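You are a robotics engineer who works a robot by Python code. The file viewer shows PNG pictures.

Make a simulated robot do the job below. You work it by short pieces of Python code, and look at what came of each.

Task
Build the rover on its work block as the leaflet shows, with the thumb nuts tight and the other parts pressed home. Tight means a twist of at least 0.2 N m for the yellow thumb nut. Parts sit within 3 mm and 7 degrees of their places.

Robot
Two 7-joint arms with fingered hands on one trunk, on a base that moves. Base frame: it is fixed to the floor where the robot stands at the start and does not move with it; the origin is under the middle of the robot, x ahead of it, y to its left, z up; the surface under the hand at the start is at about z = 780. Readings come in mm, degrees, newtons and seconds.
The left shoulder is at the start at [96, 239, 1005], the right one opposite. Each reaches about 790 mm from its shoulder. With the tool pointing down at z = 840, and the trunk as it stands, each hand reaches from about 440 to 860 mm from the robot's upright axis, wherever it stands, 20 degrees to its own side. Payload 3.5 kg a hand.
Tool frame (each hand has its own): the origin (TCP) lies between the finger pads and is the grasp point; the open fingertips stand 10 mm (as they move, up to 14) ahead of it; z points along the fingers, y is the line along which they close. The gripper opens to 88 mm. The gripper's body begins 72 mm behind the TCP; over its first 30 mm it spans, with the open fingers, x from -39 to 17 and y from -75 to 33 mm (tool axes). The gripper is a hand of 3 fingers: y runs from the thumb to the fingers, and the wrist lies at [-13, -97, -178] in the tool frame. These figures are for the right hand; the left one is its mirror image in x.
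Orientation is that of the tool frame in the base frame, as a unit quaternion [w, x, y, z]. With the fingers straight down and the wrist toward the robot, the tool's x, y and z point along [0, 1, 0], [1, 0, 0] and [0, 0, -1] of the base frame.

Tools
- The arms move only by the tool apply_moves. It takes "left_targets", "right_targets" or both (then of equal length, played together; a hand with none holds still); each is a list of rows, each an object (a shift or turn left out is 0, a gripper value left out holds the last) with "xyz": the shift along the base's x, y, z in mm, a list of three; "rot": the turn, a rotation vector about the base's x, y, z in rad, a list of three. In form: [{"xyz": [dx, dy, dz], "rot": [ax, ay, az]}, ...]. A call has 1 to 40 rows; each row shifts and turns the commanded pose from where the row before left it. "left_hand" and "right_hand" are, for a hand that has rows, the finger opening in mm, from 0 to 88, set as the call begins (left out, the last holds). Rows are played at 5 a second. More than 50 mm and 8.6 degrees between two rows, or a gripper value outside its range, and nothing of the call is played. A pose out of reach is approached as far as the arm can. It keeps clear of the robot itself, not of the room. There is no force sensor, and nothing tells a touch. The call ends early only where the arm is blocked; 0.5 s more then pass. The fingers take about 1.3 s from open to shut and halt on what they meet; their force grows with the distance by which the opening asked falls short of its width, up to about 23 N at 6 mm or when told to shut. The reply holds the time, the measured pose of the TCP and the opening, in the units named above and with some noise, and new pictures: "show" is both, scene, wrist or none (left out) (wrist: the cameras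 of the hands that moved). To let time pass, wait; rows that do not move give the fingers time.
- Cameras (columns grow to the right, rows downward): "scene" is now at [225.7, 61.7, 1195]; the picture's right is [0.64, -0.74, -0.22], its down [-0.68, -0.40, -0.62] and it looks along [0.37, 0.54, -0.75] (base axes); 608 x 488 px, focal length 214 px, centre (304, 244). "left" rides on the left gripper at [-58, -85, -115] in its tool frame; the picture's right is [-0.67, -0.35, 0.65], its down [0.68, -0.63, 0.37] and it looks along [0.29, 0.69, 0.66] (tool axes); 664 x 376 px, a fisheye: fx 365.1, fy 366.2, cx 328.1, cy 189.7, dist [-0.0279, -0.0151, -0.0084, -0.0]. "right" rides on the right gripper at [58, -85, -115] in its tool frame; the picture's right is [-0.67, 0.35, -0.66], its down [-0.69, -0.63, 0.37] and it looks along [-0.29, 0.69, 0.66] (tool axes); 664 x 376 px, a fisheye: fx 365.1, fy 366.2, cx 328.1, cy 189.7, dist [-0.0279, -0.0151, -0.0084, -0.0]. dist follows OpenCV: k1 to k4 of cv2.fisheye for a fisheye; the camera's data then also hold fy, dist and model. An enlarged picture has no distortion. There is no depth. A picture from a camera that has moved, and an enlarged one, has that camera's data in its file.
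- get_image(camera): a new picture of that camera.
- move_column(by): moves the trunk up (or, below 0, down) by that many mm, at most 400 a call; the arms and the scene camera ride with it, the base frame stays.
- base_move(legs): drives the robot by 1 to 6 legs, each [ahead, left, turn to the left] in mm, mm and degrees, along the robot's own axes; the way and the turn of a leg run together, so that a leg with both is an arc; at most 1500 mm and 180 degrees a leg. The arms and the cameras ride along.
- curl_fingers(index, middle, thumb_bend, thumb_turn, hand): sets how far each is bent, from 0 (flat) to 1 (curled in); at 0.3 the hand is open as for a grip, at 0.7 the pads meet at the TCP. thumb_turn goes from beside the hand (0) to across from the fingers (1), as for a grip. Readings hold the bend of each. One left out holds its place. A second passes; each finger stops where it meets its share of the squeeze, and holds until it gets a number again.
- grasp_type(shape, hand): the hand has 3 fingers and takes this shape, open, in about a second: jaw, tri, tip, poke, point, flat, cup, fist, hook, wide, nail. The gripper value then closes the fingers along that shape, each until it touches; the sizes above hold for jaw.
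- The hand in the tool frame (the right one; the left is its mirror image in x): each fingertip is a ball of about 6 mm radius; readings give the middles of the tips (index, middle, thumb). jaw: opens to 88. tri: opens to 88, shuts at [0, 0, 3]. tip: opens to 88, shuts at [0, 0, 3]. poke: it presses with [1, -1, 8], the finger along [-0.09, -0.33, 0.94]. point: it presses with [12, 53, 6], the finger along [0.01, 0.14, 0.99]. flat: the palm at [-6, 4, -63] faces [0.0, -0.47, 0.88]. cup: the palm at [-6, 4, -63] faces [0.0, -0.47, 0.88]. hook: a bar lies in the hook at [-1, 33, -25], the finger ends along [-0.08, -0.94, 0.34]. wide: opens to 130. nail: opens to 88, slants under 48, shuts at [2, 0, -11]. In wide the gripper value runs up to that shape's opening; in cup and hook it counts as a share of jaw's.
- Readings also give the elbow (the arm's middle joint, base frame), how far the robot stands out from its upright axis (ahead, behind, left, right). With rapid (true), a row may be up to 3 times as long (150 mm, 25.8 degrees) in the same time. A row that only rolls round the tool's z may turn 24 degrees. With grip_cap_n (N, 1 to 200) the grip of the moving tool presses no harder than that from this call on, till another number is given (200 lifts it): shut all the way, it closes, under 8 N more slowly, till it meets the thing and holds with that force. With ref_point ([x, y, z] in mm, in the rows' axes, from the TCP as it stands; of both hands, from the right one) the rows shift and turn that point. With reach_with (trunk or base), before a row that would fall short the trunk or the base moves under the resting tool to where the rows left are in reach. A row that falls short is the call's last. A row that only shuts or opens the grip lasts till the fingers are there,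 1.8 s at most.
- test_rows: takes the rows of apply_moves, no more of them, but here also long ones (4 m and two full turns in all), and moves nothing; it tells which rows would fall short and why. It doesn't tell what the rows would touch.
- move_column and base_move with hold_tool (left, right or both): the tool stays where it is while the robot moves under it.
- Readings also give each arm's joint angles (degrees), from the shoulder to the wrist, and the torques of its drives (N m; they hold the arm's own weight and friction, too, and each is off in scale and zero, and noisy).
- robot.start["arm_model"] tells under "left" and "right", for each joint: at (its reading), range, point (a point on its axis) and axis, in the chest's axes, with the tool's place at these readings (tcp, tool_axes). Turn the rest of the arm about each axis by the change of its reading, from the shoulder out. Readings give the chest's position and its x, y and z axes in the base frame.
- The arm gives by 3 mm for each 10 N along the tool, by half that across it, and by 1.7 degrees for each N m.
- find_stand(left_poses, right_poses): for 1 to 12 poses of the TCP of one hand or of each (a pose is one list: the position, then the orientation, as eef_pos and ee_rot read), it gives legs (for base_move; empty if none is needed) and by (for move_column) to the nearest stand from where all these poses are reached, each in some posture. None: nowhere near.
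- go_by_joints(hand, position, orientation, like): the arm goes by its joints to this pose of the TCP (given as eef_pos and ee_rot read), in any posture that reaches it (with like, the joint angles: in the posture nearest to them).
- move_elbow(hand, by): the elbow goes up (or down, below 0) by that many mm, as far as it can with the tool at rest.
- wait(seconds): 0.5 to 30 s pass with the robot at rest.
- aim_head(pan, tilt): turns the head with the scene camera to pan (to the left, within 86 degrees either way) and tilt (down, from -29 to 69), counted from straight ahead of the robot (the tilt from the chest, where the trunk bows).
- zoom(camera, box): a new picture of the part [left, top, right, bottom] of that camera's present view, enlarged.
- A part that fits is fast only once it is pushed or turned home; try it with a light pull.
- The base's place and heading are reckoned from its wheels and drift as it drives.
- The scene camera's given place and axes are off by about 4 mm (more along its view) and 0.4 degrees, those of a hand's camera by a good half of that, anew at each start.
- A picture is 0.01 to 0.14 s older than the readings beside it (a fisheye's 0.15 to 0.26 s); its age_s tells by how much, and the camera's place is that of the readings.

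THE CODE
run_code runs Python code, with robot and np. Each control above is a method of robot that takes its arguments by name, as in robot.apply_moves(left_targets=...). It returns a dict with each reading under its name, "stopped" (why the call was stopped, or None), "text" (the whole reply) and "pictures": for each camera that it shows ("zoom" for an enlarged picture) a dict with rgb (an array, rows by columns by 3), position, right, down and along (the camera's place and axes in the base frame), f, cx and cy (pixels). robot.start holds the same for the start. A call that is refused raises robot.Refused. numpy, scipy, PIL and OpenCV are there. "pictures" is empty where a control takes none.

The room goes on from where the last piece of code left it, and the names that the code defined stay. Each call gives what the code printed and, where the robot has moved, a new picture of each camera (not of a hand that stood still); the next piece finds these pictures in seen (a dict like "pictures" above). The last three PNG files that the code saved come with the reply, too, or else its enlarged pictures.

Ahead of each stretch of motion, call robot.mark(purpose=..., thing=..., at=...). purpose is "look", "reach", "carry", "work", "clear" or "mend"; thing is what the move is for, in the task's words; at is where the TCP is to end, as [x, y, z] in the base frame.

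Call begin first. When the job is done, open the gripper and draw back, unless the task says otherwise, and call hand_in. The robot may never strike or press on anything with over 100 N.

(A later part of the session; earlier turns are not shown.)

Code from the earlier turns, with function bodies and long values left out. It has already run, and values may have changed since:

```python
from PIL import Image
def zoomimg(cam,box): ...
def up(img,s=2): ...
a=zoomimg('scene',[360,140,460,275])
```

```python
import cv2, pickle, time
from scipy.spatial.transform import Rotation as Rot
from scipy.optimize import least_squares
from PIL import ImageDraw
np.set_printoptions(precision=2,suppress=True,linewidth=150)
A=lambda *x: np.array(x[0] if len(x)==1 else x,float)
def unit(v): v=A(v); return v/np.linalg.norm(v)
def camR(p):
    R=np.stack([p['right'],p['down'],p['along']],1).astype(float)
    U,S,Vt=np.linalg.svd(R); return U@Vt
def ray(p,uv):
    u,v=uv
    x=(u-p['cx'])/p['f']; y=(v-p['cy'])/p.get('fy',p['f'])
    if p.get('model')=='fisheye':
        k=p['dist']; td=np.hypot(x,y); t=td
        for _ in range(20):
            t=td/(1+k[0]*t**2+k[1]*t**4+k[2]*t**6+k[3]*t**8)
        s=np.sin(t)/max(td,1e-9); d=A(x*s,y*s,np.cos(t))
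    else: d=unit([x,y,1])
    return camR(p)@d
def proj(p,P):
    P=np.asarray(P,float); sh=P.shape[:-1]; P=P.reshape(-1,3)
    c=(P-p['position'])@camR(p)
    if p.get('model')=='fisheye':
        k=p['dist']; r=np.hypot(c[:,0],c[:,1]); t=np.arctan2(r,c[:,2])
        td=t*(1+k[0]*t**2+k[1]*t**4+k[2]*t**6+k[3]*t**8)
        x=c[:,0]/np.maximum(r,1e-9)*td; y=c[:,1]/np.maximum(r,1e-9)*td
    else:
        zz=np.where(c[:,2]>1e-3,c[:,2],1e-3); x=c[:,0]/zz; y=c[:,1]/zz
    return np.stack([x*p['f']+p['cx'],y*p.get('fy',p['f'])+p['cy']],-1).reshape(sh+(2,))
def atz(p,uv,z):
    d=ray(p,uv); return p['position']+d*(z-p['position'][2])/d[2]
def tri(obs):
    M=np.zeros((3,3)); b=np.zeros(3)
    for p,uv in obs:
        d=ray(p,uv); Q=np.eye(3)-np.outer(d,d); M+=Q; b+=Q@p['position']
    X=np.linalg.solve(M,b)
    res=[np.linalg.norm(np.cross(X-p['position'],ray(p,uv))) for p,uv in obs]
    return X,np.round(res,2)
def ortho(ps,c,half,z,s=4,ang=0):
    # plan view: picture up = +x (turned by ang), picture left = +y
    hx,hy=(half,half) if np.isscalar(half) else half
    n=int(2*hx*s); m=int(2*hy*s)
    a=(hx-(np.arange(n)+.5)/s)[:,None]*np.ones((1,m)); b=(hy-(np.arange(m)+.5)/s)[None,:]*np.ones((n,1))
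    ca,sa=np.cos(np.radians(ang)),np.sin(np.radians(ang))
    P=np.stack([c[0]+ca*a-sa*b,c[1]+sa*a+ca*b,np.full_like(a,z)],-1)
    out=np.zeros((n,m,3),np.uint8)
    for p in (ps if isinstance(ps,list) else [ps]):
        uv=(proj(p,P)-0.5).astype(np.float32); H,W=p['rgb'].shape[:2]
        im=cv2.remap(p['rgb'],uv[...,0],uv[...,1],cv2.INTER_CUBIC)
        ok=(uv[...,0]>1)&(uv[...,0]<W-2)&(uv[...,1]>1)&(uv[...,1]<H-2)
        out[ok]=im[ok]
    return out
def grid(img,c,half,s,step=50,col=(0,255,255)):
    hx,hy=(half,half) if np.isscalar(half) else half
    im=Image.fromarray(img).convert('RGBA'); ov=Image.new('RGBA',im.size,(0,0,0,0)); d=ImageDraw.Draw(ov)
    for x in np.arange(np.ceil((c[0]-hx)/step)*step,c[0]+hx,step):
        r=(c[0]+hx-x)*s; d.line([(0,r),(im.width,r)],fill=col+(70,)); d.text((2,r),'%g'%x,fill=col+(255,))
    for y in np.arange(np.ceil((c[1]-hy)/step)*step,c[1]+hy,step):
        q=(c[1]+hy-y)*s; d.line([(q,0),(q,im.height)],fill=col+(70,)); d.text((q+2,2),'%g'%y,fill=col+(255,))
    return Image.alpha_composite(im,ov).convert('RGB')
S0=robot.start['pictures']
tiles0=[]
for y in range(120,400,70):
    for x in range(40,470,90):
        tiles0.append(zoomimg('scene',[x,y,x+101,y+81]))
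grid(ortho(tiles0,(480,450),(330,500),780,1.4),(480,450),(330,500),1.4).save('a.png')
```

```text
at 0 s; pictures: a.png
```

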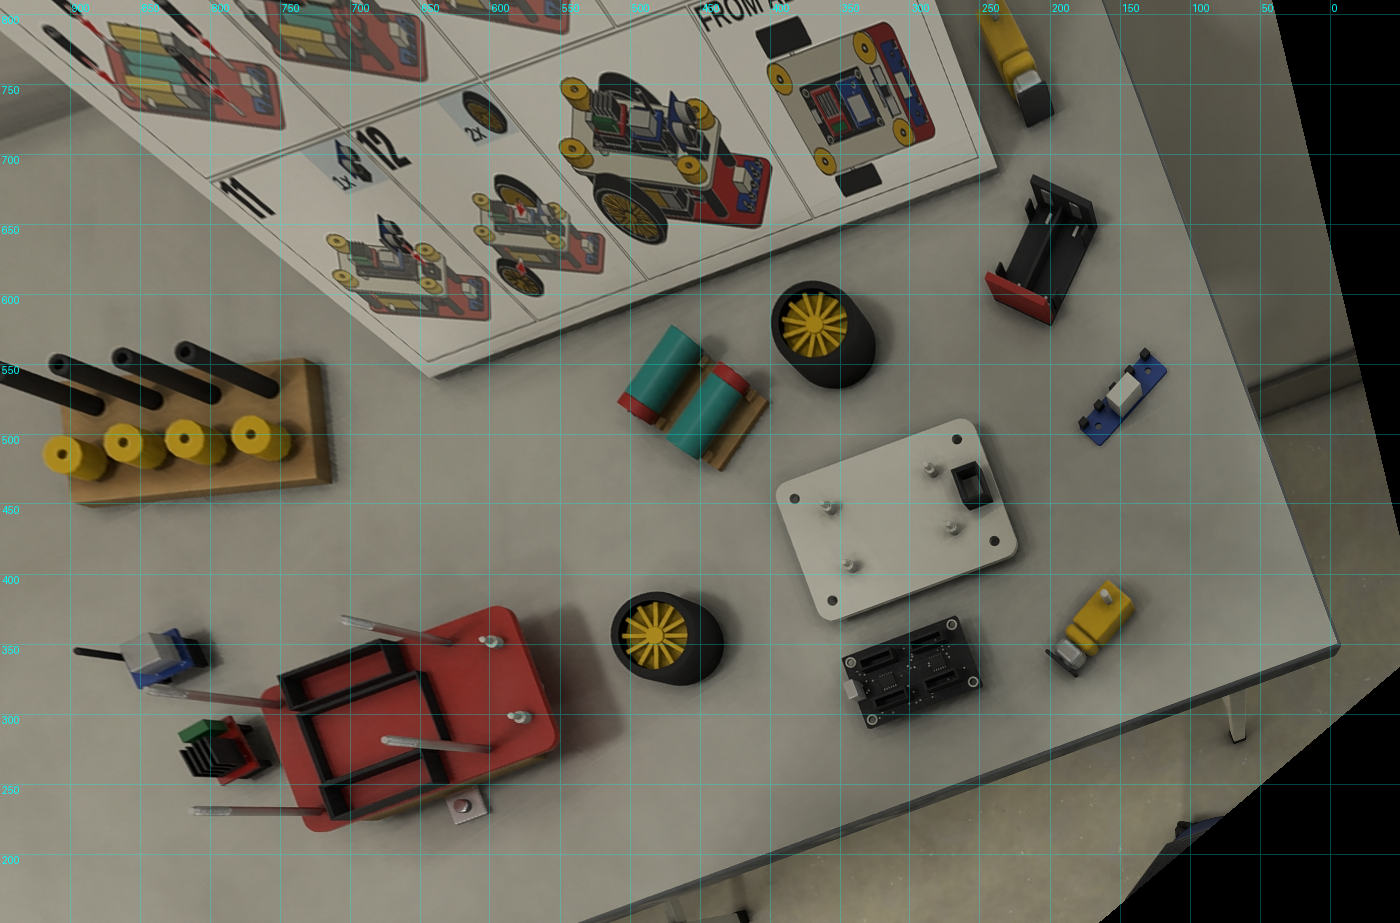

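```python
AM=robot.start['arm_model']
def rotm(ax,a):
    x,y,z=ax; c,s=np.cos(a),np.sin(a); C=1-c
    return np.array([[c+x*x*C,x*y*C-z*s,x*z*C+y*s],[y*x*C+z*s,c+y*y*C,y*z*C-x*s],[z*x*C-y*s,z*y*C+x*s,c+z*z*C]])
def orth(R):
    U,S,Vt=np.linalg.svd(R); return U@Vt
KM={h:dict(at=A(AM[h]['at']),rng=A(AM[h]['range']),pt=A(AM[h]['point']),ax=np.array([unit(a) for a in AM[h]['axis']]),tcp=A(AM[h]['tcp']),R=orth(A(AM[h]['tool_axes']).T)) for h in ('left','right')}
def fk(h,q,chest):
    k=KM[h]; R=chest[1].copy(); t=chest[0].copy(); pts=[];axs=[]
    for i in range(7):
        p=R@k['pt'][i]+t; a=R@k['ax'][i]; pts.append(p); axs.append(a)
        Q=rotm(a,np.radians(q[i]-k['at'][i])); R=Q@R; t=Q@(t-p)+p
    P=R@k['tcp']+t; Rt=R@k['R']; pts=np.array(pts); axs=np.array(axs)
    J=np.vstack([np.cross(axs,P-pts).T,axs.T])
    return P,Rt,J,pts
def chest_of(r): return (A(r['chest position']),orth(A(r['chest axes']).T))
def q2R(q): return Rot.from_quat([q[1],q[2],q[3],q[0]]).as_matrix()
def R2q(R): q=Rot.from_matrix(R).as_quat(); return [float(q[3]),float(q[0]),float(q[1]),float(q[2])]
def rv(R): return Rot.from_matrix(R).as_rotvec()
def ik(h,P,R,chest,q0,it=60,margin=3,center=0.0):
    q=A(q0).copy(); lo=KM[h]['rng'][:,0]+margin; hi=KM[h]['rng'][:,1]-margin; W=A(1,1,1,200,200,200)
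    for i in range(it):
        p,Rt,J,pts=fk(h,q,chest); e=np.r_[P-p,rv(R@Rt.T)]*W
        if np.linalg.norm(e)<0.3 and (center==0 or i>8): break
        Jw=J*W[:,None]; act=np.ones(7)
        for _ in range(3):
            Ja=Jw*act; Ji=Ja.T@np.linalg.inv(Ja@Ja.T+np.eye(6)*25)
            dq=Ji@e
            if center:
                m=(q-(lo+hi)/2)/((hi-lo)/2); g=-center*m**5*act; dq=dq+(np.eye(7)-Ji@Ja)@g*(i<it-10)*(i<=6)
            dq=np.degrees(dq); bad=((q<=lo+1e-6)&(dq<0))|((q>=hi-1e-6)&(dq>0))
            if not bad.any(): break
            act[bad]=0
        dq*=min(1,20/max(np.abs(dq).max(),1e-9)); q=np.clip(q+dq,lo,hi)
    p,Rt,J,pts=fk(h,q,chest); e=np.r_[P-p,rv(R@Rt.T)]*W
    return q,np.linalg.norm(e),pts
r0=robot.start; ch0=chest_of(r0)
for h in ('left','right'):
    p,R,J,pts=fk(h,r0[h+'_joint angles'],ch0); print(h,p,r0[h+'_eef_pos']); print(pts)
zl=zoomimg('left',[480,110,660,290]); up(zl['rgb'],1.5).save('a.png')
zr=zoomimg('right',[0,130,180,350]); up(zr['rgb'],1.5).save('b.png')
print(zl['rgb'].shape,{a:b for a,b in zl.items() if a!='rgb'})
print(robot.test_rows(left_targets=[{'xyz':[0,0,-200]}]))
```

```text
left [ 340.04  442.65 1119.9 ] [342.9, 444.5, 1116.3]
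[[ 105.84  173.78  997.88]
 [  95.89  240.09 1005.11]
 [  87.26  329.02 1018.14]
 [  82.74  534.6  1072.65]
 [ 135.48  527.15 1152.49]
 [ 242.84  455.03 1297.59]
 [ 276.01  455.11 1253.72]]
right [ 458.54   71.44 1127.37] [462.4, 73.2, 1123.4]
[[ 105.83 -172.22  997.91]
 [ 124.45 -228.16 1030.4 ]
 [ 180.16 -235.08 1101.18]
 [ 312.92 -222.29 1266.95]
 [ 340.49 -134.56 1294.44]
 [ 361.31   58.35 1304.98]
 [ 394.51   58.5  1261.13]]
(664, 664, 3) {'position': array([ 258.1,  385.8, 1230.9]), 'right': array([-0.35, -0.67, -0.65]), 'down': array([-0.63,  0.69, -0.37]), 'along': array([ 0.69,  0.28, -0.66]), 'f': 632.5, 'cx': -281.3, 'cy': 299.8, 'age_s': 0.193}
{'stopped': None, 'text': 'every row is in reach\nleft fingertips at the last pose, as now bent (base frame): [[391.0, 438.0, 917.0], [392.0, 452.0, 916.0], [292.0, 443.0, 918.0]]', 'every row is in reach': '', 'left fingertips at the last pose, as now bent (base frame)': [[391.0, 438.0, 917.0], [392.0, 452.0, 916.0], [292.0, 443.0, 918.0]], 'pictures': {}}
at 0 s; pictures: scene, a.png, b.png
```

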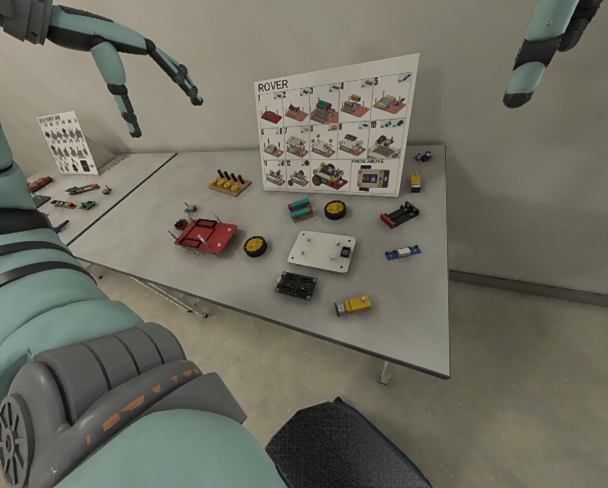

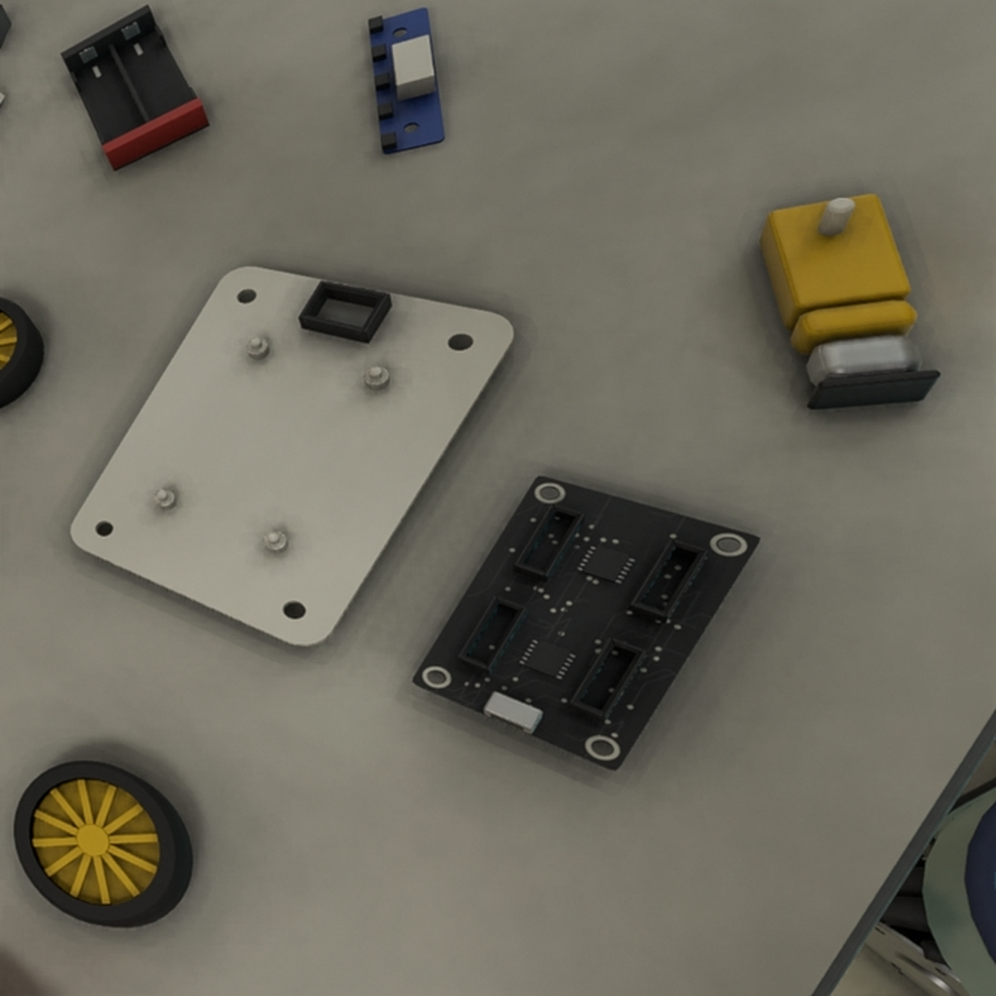

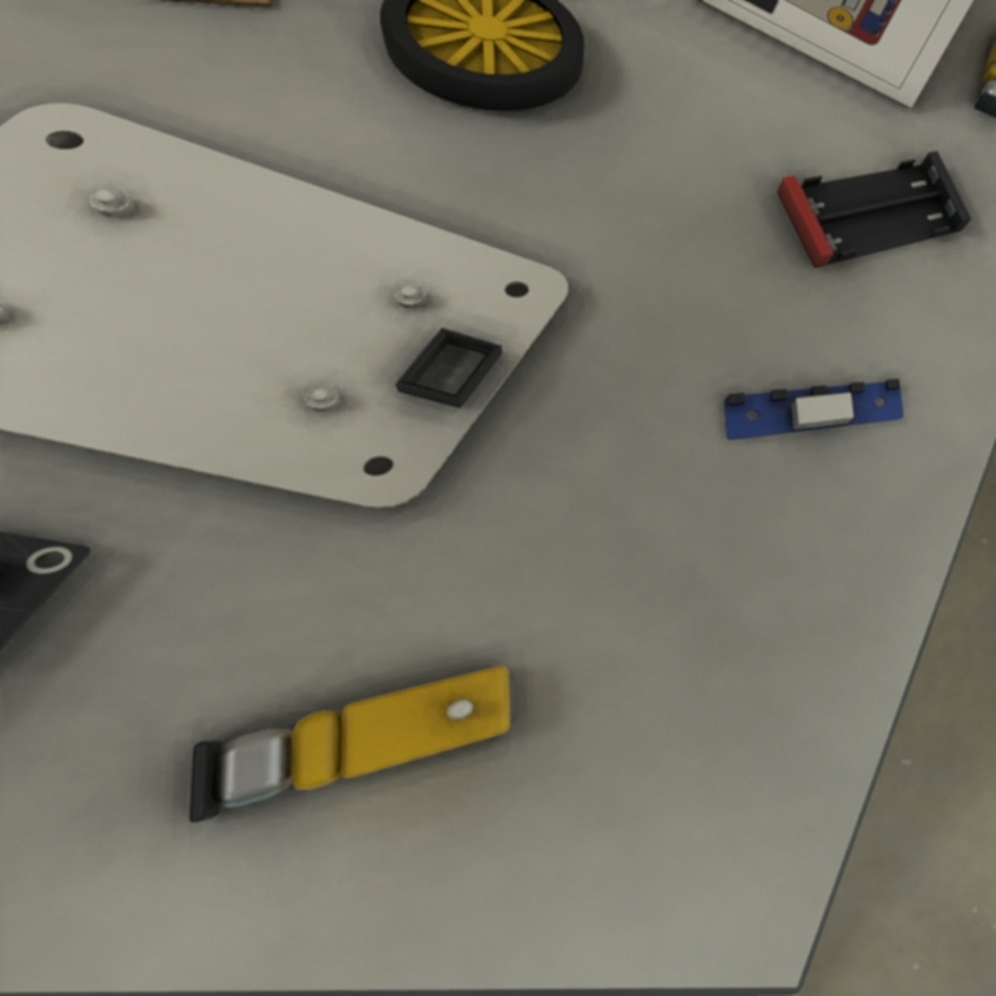

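```python
CAM={k:v for k,v in S0.items()}
def look(cam,P,half,pc=None):
    pc=pc or CAM[cam]; P=A(P); d=unit(P-pc['position']); e1=unit(np.cross(d,pc['down'])); e2=np.cross(d,e1)
    uv=proj(pc,np.array([P+half*(np.cos(a)*e1+np.sin(a)*e2) for a in np.arange(0,6.28,0.39)]))
    H,W=pc['rgb'].shape[:2]
    b=[max(0,uv[:,0].min()),max(0,uv[:,1].min()),min(W,uv[:,0].max()),min(H,uv[:,1].max())]
    return zoomimg(cam,b)
def sheet(ims,cols=3,name='a.png'):
    ims=[Image.fromarray(i) if isinstance(i,np.ndarray) else i for i in ims]
    w=max(i.width for i in ims); h=max(i.height for i in ims); rows=(len(ims)+cols-1)//cols
    o=Image.new('RGB',(w*min(cols,len(ims)),h*rows))
    for k,i in enumerate(ims): o.paste(i,((k%cols)*w,(k//cols)*h))
    o.save(name)
def blob(p,P,z=None,r=5,dark=True,s=10,thr=0.5):
    # centroid of a dark/bright blob in the plane z around P; gives the pixel of p
    z=P[2] if z is None else z
    im=ortho(p,P,r,z,s).astype(float).mean(2); im=cv2.GaussianBlur(im,(0,0),1.5)
    if dark: im=-im
    t=np.percentile(im,97)*thr+np.median(im)*(1-thr); m=(im>t).astype(np.uint8)
    n,lab,st,ce=cv2.connectedComponentsWithStats(m)
    k=1+np.argmax(st[1:,4]/(1+(np.linalg.norm(ce[1:]-r*s,axis=1)/(r*s/2))**2))
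    cnt=max(cv2.findContours((lab==k).astype(np.uint8),cv2.RETR_EXTERNAL,cv2.CHAIN_APPROX_NONE)[0],key=len)
    M=cv2.moments(cnt); cx,cy=M['m10']/M['m00'],M['m01']/M['m00']
    X=A(P[0]+r-(cy+.5)/s,P[1]+r-(cx+.5)/s,z); return proj(p,X),X,2*np.sqrt(M['m00']/np.pi)/s
c=(385,290)
def tilesfor(cam,c,half,z,step=60):
    out=[]
    for x in np.arange(c[0]-half+step/2,c[0]+half,step):
        for y in np.arange(c[1]-half+step/2,c[1]+half,step):
            try: out.append(look(cam,(x,y,z),step*0.75))
            except Exception as e: pass
    return out
T={k:tilesfor(k,c,140,783,70) for k in ('scene','left','right')}
sheet([grid(ortho(T[k],c,140,783,2),c,140,2) for k in T])
```

```text
at 0 s; pictures: a.png
```

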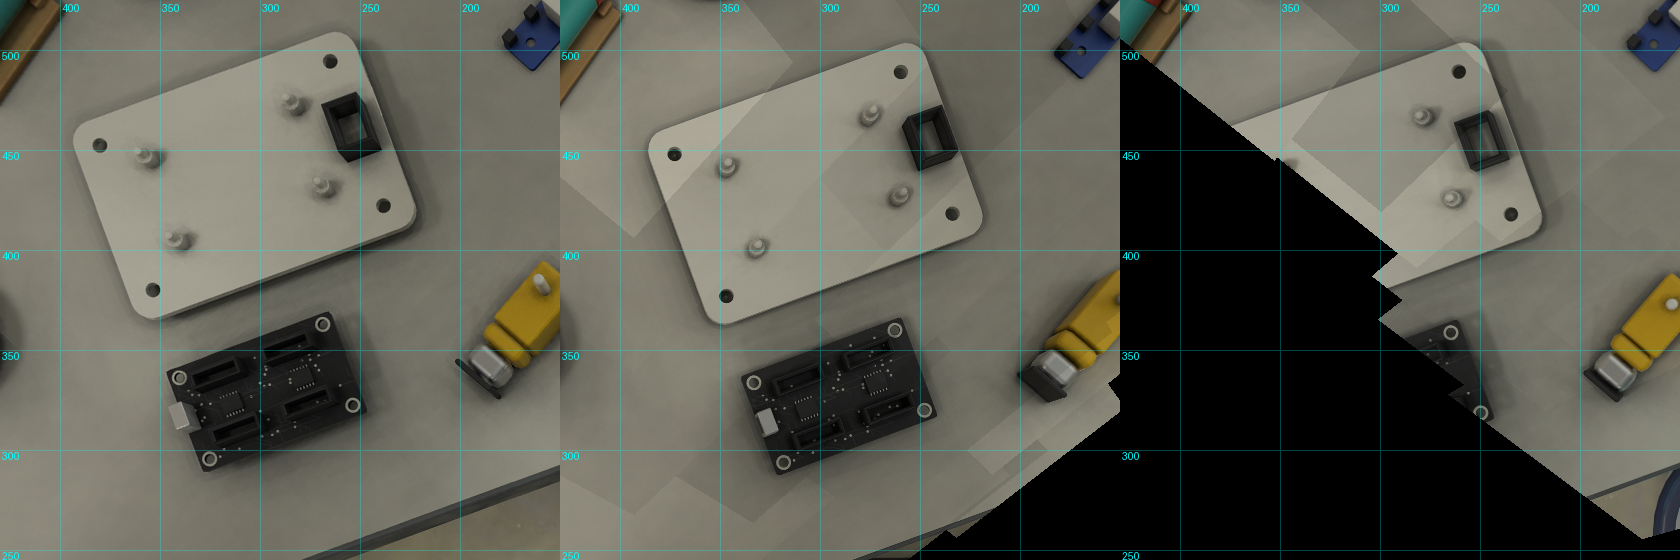

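```python
def Rz(a): return rotm((0,0,1),np.radians(a))
RD=np.array([[0,1,0],[1,0,0],[0,0,-1.]]).T
def down(psi): return Rz(psi)@RD
rng=np.random.default_rng(0)
def sols(h,P,R,chest,n=12):
    out=[]
    for i in range(n):
        q0=rng.uniform(KM[h]['rng'][:,0],KM[h]['rng'][:,1]); q,e,pts=ik(h,A(P),R,chest,q0,it=50)
        if e<1: out.append((q,pts))
    return out
def sweep(h,P,q0,psi0,chest,step):
    q=A(q0); psi=psi0; L=[]
    while abs(psi-psi0)<400:
        q2,e,pts=ik(h,A(P),down(psi+step),chest,q,it=30,center=0.05)
        if e>1: break
        q=q2; psi+=step; L.append((psi,q,pts))
    return L
def follow(h,q,P0,P1,R,chest,n=15):
    for t in np.linspace(0,1,n+1)[1:]:
        q,e,pts=ik(h,A(P0)*(1-t)+A(P1)*t,R,chest,q,center=0.05)
    return q,e,pts
t0=time.time()
for h,sg in (('left',1),('right',-1)):
    for P in [(450,0),(550,0),(450,150),(550,150),(650,150),(500,300),(700,300)]:
        P=A(P[0],P[1]*sg,830)
        q,e,pts=follow(h,r0[h+'_joint angles'],r0[h+'_eef_pos'],P,RD,ch0)
        a=sweep(h,P,q,0,ch0,10); b=sweep(h,P,q,0,ch0,-10)
        print(h,P,round(e,1),q.round(),'elbow',pts[3].round(),'psi',b[-1][0] if b else 0,a[-1][0] if a else 0)
print(time.time()-t0)
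```

```text
left [450.   0. 830.] 177.5 [-43. 144.  73. 129.  88. -81. 139.] elbow [ 297.  412. 1151.] psi 0 0
left [550.   0. 830.] 121.8 [-63. 144.  84. 124.  70. -56. 110.] elbow [ 314.  425. 1098.] psi 0 0
left [450. 150. 830.] 0.0 [-49. 144.  70. 137.  81. -78. 126.] elbow [ 305.  417. 1132.] psi -110 0
left [550. 150. 830.] 17.6 [-63. 144.  81. 117.  79. -69. 104.] elbow [ 314.  426. 1097.] psi 0 0
left [650. 150. 830.] 62.9 [-63. 144.  78. 103.  77. -50.  88.] elbow [ 314.  426. 1095.] psi 0 0
left [500. 300. 830.] 0.0 [-28. 123.  38. 127.  77. -52.  88.] elbow [ 213.  489. 1131.] psi -80 60
left [700. 300. 830.] 28.6 [-63. 144.  70.  80.  95. -41.  55.] elbow [ 314.  428. 1092.] psi 0 0
right [450.   0. 830.] 0.0 [ 133.   39. -103.  128. -141.   89.  -84.] elbow [ 403. -257. 1152.] psi -300 70
right [550.   0. 830.] 0.0 [ 128.   41. -104.  109. -136.   79.  -98.] elbow [ 411. -269. 1130.] psi -310 60
right [ 450. -150.  830.] 9.3 [ 158.   55. -144.  141. -142.   53.  -68.] elbow [ 319. -324. 1241.] psi 0 0
right [ 550. -150.  830.] 0.0 [ 120.   69. -102.  123. -143.   75. -109.] elbow [ 355. -413. 1111.] psi -320 40
right [ 650. -150.  830.] 0.0 [ 118.   60. -102.   98. -131.   64. -121.] elbow [ 384. -377. 1098.] psi -120 30
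right [ 500. -300.  830.] 0.0 [ 107.  102.  -95.  134. -138.   63. -127.] elbow [ 215. -512. 1093.] psi -340 20
right [ 700. -300.  830.] 0.0 [ 110.   72.  -99.   83. -114.   52. -149.] elbow [ 351. -431. 1077.] psi -110 10
4.125235319137573
at 0 s; pictures: none, as the robot has not moved
```

```python
def margin(h,q): return np.minimum(q-KM[h]['rng'][:,0],KM[h]['rng'][:,1]-q).min()
t0=time.time()
for dz in (0,200):
  ch=(ch0[0]+A(0,0,dz),ch0[1])
  for P in [(520,-120,840)]:
    print('dz',dz,P)
    for psi in range(-180,180,30):
        S=sols('right',P,down(psi),ch,n=40); line='%5d '%psi
        for sg in (1,-1):
            s=[(margin('right',q),q,pts) for q,pts in S if np.sign(q[5])==sg and pts[3][2]>880]
            if s:
                m,q,pts=max(s,key=lambda t:t[0]); line+=' | m%3d '%m+str(q.round().astype(int))+' e'+str(pts[3].round().astype(int))
            else: line+=' | none'
        print(line)
print(time.time()-t0)
print(robot.find_stand(left_poses=[[300,620,830]+R2q(down(20))],right_poses=[[300,620,830]+R2q(down(20))]))
```

```text
dz 0 (520, -120, 840)
 -180  | m 27 [ 129   41 -120   75  -66  113    2] e[ 411 -275 1127] | m  3 [ 138   34 -138   74 -160 -107 -118] e[ 401 -235 1158]
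 -150  | m 34 [ 124   39 -108   77  -95  130  -23] e[ 419 -267 1107] | none
 -120  | m 29 [ 134   35 -118   85  -96  120  -41] e[ 407 -239 1145] | none
  -90  | m 27 [ 138   37 -119   97 -104  110  -53] e[ 395 -241 1168] | m  6 [ 114   42  -86   98  158 -155 -126] e[ 424 -294 1066]
  -60  | m 14 [ 151   35 -132  110 -101   82  -58] e[ 361 -222 1219] | m  3 [ 151   34 -132  110  126  -81  169] e[ 361 -221 1220]
  -30  | m 12 [ 153   41 -135  122 -117   67  -65] e[ 349 -257 1232] | m 12 [ 121   56  -97  122  103 -109  159] e[ 393 -351 1112]
    0  | m  5 [ 155   49 -141  127 -132   46  -73] e[ 335 -296 1237] | m 16 [  71   48  -37  127   93 -136  120] e[ 367 -387  898]
   30  | m 17 [ 131   72 -114  126 -128   47 -125] e[ 337 -415 1144] | m 18 [  67   56  -33  125   89 -103   72] e[ 343 -425  907]
   60  | m 11 [  70   63  -38  117 -123   82  161] e[ 336 -445  941] | m 21 [ 137   71 -125  118  117  -24    4] e[ 332 -408 1161]
   90  | m 39 [ 80  64 -49 105 -97  81 121] e[ 353 -436  974] | m 38 [  66   48  -24  104  125 -108    2] e[ 354 -400  888]
  120  | m 52 [ 91  60 -62  92 -87  96  81] e[ 380 -404 1000] | m 17 [  73   43  -28   91  147 -128  -16] e[ 380 -367  900]
  150  | m 55 [109  54 -86  81 -78 108  42] e[ 405 -355 1056] | m  4 [ 133  -18  129   80  -31 -160 -112] e[ 356  -32 1062]
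dz 200 (520, -120, 840)
 -180  | m 46 [  88   32  -84   60 -109  117    4] e[ 416 -284 1123] | m 21 [  77   28  -58   60  143 -139  -80] e[ 396 -283 1071]
 -150  | m 40 [ 101   27 -107   62 -100  112  -17] e[ 431 -241 1167] | m 19 [  90   28  -85   62  145 -130 -109] e[ 419 -260 1121]
 -120  | m 40 [ 102   26 -106   71 -118  114  -33] e[ 431 -237 1173] | m  5 [ 120   14 -141   71  159  -85 -162] e[ 424 -157 1238]
  -90  | m 28 [ 111   25 -119   85 -118   99  -39] e[ 434 -221 1213] | m 20 [ 101   29 -104   85  119 -115 -151] e[ 431 -253 1172]
  -60  | m 26 [ 111   30 -119   98 -137   94  -49] e[ 434 -244 1221] | m 12 [  37  -11  -14   97    5 -135  120] e[ 214 -156  923]
  -30  | m  5 [  65   40  -67  109  158  124 -116] e[ 353 -358 1044] | m 34 [  39   17  -33  108   35 -130  115] e[ 248 -286  928]
    0  | m  3 [ 25 -19   2 113 131  94 149] e[ 154 -130  917] | m 30 [  33   19  -25  114   33 -105   71] e[ 217 -308  920]
   30  | m  4 [ 28  -1  -1 112 159 102 130] e[ 182 -220  903] | m 32 [ 29   9  -9 112  47 -98  22] e[ 193 -269  906]
   60  | m 26 [ 103   58 -118  105 -138   12 -138] e[ 390 -390 1222] | m 39 [ 41  39 -28 104  77 -79   4] e[ 262 -390  979]
   90  | m 50 [ 70  56 -68  93 -95  55 113] e[ 346 -419 1103] | m 46 [  43   23  -12   92   97 -110  -24] e[ 274 -322  952]
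  120  | m 60 [  68   45  -57   79 -103   88   71] e[ 361 -376 1072] | m 29 [ 75  48 -69  79 134 -80 -63] e[ 373 -380 1100]
  150  | m 63 [ 84  40 -78  67 -94 100  37] e[ 403 -330 1117] | m  3 [ 114   28 -143   66 -160  -75 -123] e[ 434 -239 1229]
22.512661933898926
{'stopped': None, 'text': 'legs: [[-75.0, 300.0, 0.0], [0.0, 0.0, 15.0]]\nby: 0.0', 'legs': [[-75.0, 300.0, 0.0], [0.0, 0.0, 15.0]], 'by': 0.0, 'pictures': {}}
at 0 s; pictures: scene
```

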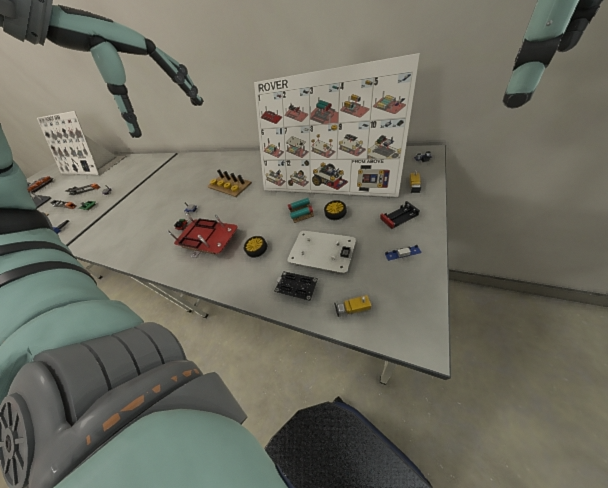

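```python
def vview(p,P,half,n=560):
    P=A(P); al=unit(P-p['position']); ri=np.cross(al,(0,0,1.))
    ri=unit(ri) if np.linalg.norm(ri)>0.05 else unit(np.cross(p['down'],al)); dn=np.cross(al,ri)
    f=n/2*np.linalg.norm(P-p['position'])/half
    uu,vv=np.meshgrid(np.arange(n)+.5-n/2,np.arange(n)+.5-n/2)
    X=p['position']+(al+uu[...,None]/f*ri+vv[...,None]/f*dn)*300
    uv=(proj(p,X)-0.5).astype(np.float32)
    im=cv2.remap(p['rgb'],uv[...,0],uv[...,1],cv2.INTER_CUBIC)
    return dict(position=p['position'],right=ri,down=dn,along=al,f=f,cx=n/2,cy=n/2,rgb=im,cam=p.get('cam'))
def view(cam,P,half,n=560):
    p=look(cam,P,half*1.25); p['cam']=cam; return vview(p,P,half,n)
def gam(im,g=0.7): return (255*(np.clip(im/215.,0,1))**g).astype(np.uint8)
def ann(v,lines=(),pts=(),g=0.7,ticks=True,col=(0,255,0)):
    im=Image.fromarray(gam(v['rgb'],g)); d=ImageDraw.Draw(im)
    if ticks:
        for k in range(0,im.width,50):
            d.line([(k,0),(k,6)],fill=(0,255,255)); d.line([(0,k),(6,k)],fill=(0,255,255))
            if k%100==0 and k: d.text((k-8,7),str(k),fill=(0,255,255)); d.text((8,k-5),str(k),fill=(0,255,255))
    for L in lines:
        c=col
        if isinstance(L,tuple): L,c=L
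        uv=proj(v,A(L))-0.5; d.line([tuple(x) for x in uv],fill=c,width=1)
    for P in pts:
        u,w=proj(v,A(P))-0.5; d.line([(u-4,w),(u+4,w)],fill=(255,0,255)); d.line([(u,w-4),(u,w+4)],fill=(255,0,255))
    return im
V0={}
for nm,P,hf in [('holder',(622,203,790),55),('motor1',(355,162,792),50),('us',(850,215,788),40),('line',(520,148,783),45),('motor2',(745,215,792),50),('cells',(512,425,795),60),('wheel1',(562,345,795),45),('wheel2',(348,460,795),45)]:
    for cam in ('scene','left','right'):
        try: V0[nm,cam]=view(cam,P,hf)
        except Exception as e: pass
for nm,fn in (('holder','a.png'),('motor1','b.png'),('us','c.png')):
    sheet([ann(V0[nm,c]) for c in ('scene','left','right') if (nm,c) in V0],3,fn)
```

```text
at 0 s; pictures: a.png, b.png, c.png
```

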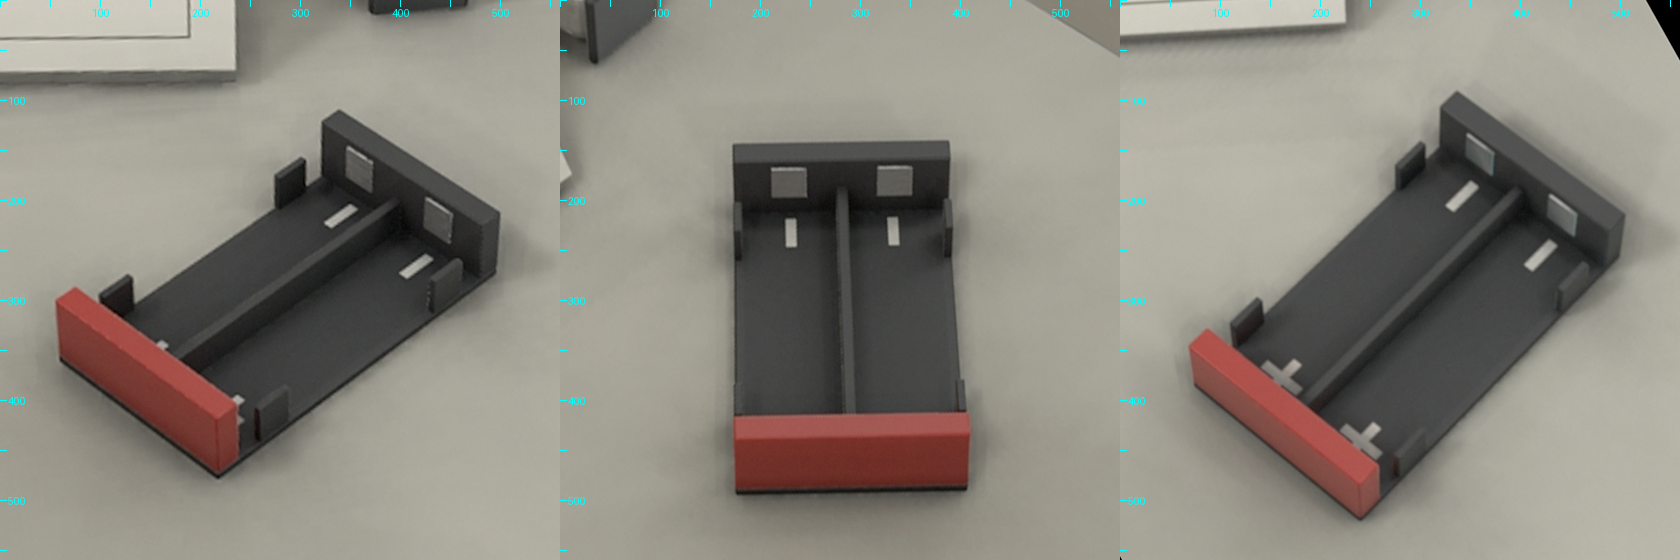

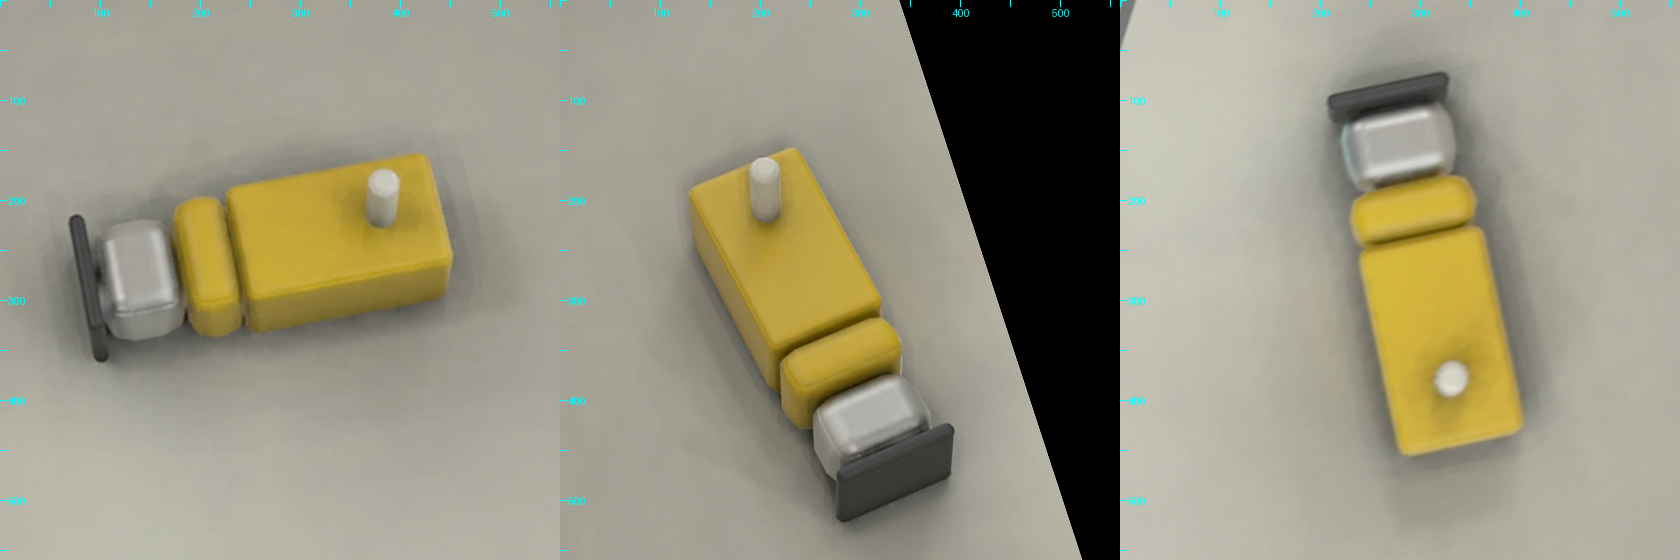

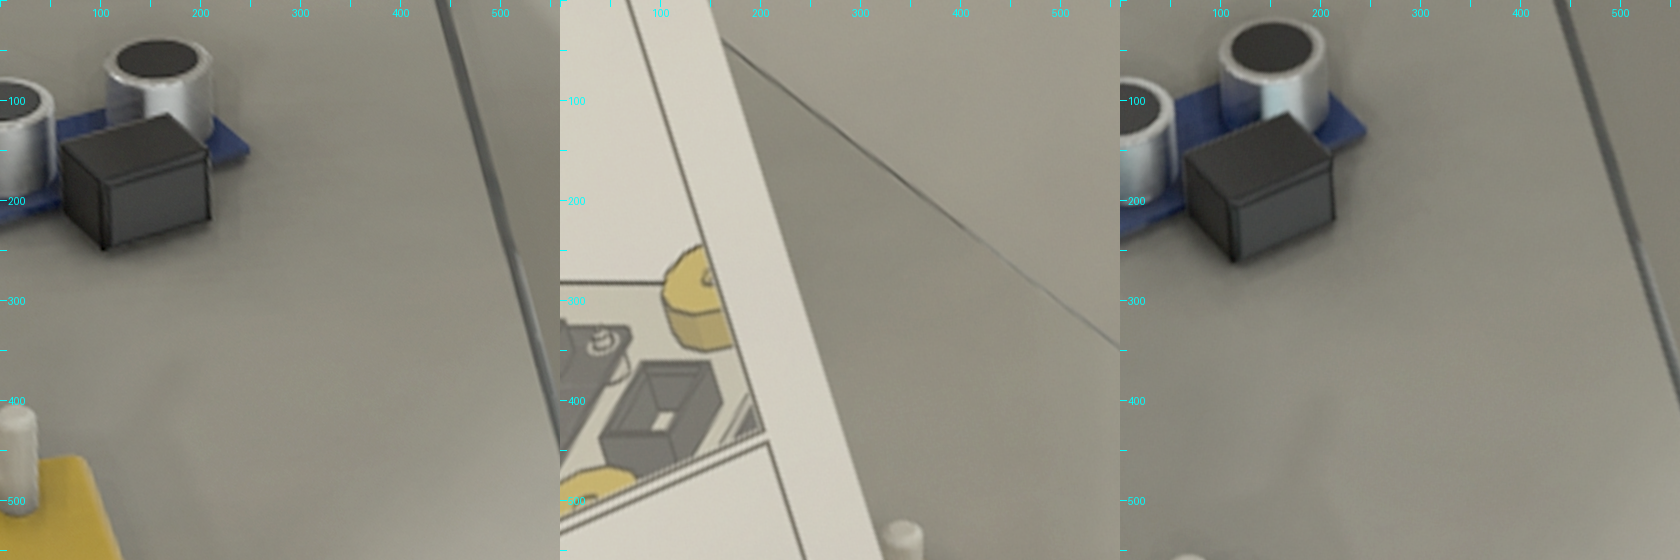

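```python
cams=('scene','left','right')
pk={('holder','rtl'):[(56,300),(174,438),(69,347)],('holder','rtr'):[(216,416),(409,435),(240,486)],('holder','btl'):[(339,110),(174,144),(337,92)],('holder','btr'):[(499,212),(389,141),(505,214)],
('holder','rbl'):[(60,360),(177,494),(74,384)],('holder','rbr'):[(218,477),(407,490),(241,520)],('holder','rtl_in'):[(75,287),(175,417),(87,329)],('holder','rib_back'):[(394,199),(281,187),(397,189)],('holder','tab_br'):[(460,259),(388,199),(465,265)],
('motor1','tip'):[(384,182),(205,168),(331,380)],('motor1','base'):[(381,217),(206,211),(331,378)],('motor1','r1'):[(428,153),(129,189),(404,430)],('motor1','r2'):[(452,259),(236,147),(280,457)],('motor1','f1'):[(226,187),(213,349),(361,226)],('motor1','f2'):[(250,294),(321,303),(240,251)],
('motor1','cap1'):[(72,216),(276,474),(326,73)],('motor1','cap2'):[(96,328),(394,428),(208,95)]}
P0={}
for (nm,k),uv in pk.items():
    X,res=tri([(V0[nm,c],u) for c,u in zip(cams,uv)]); X2,r2=tri([(V0[nm,c],u) for c,u in zip(cams,uv)][1:]); P0[nm,k]=X2
    print(nm,k,X,res,X2,r2)
V0['us','scene']=view('scene',(868,238,788),35);V0['us','right']=view('right',(866,236,788),35)
sheet([ann(V0[k]) for k in [('us','scene'),('us','right'),('motor2','right')]],3,'a.png')
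sheet([ann(V0[k]) for k in [('line','scene'),('line','left'),('line','right')]],3,'b.png')
sheet([ann(V0[k]) for k in [('cells','scene'),('cells','left'),('wheel2','left')]],3,'c.png')
```

```text
holder rtl [594.62 238.8  794.03] [2.81 2.41 1.73] [596.77 238.29 788.05] [0.34 0.34]
holder rtr [575.94 199.03 793.89] [3.09 2.66 1.96] [578.18 197.96 787.07] [0.28 0.28]
holder btl [665.3  205.39 794.22] [3.05 2.79 1.77] [668.72 204.43 787.46] [0.59 0.59]
holder btr [646.86 165.67 793.98] [3.06 2.96 1.71] [650.22 164.17 786.94] [0.72 0.72]
holder rbl [594.64 238.89 777.67] [2.72 2.58 1.53] [596.73 238.38 771.69] [0.66 0.66]
holder rbr [576.19 198.99 777.25] [2.88 2.66 1.69] [578.27 197.98 770.7 ] [0.53 0.53]
holder rtl_in [599.02 236.6  794.31] [2.74 2.44 1.66] [601.24 236.05 788.4 ] [0.46 0.46]
holder rib_back [650.45 188.48 787.5 ] [2.99 2.78 1.74] [653.7  187.3  780.66] [0.6 0.6]
holder tab_br [637.12 170.75 788.12] [3.15 2.83 1.65] [640.   169.51 781.34] [0.48 0.48]
motor1 tip [373.6  153.9  808.54] [1.81 1.44 1.58] [373.32 152.66 804.41] [0.21 0.21]
motor1 base [373.44 154.28 793.96] [1.61 1.21 1.11] [372.99 153.62 791.08] [0.25 0.25]
motor1 r1 [388.96 155.02 792.98] [1.89 1.64 1.24] [388.68 153.99 788.99] [0.08 0.08]
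motor1 r2 [374.59 138.76 793.07] [2.22 1.73 2.06] [374.27 137.02 787.7 ] [0.39 0.39]
motor1 f1 [361.1  179.5  793.93] [1.67 1.38 1.27] [360.69 178.65 790.3 ] [0.01 0.01]
motor1 f2 [347.07 163.24 794.06] [1.92 1.41 1.7 ] [346.44 162.19 790.03] [0.46 0.46]
motor1 cap1 [340.1  197.67 794.75] [1.08 0.75 1.43] [339.79 197.1  792.23] [0.7 0.7]
motor1 cap2 [325.63 181.31 794.21] [1.54 1.04 1.02] [324.89 181.   792.09] [0.31 0.31]
at 0 s; pictures: a.png, b.png, c.png
```

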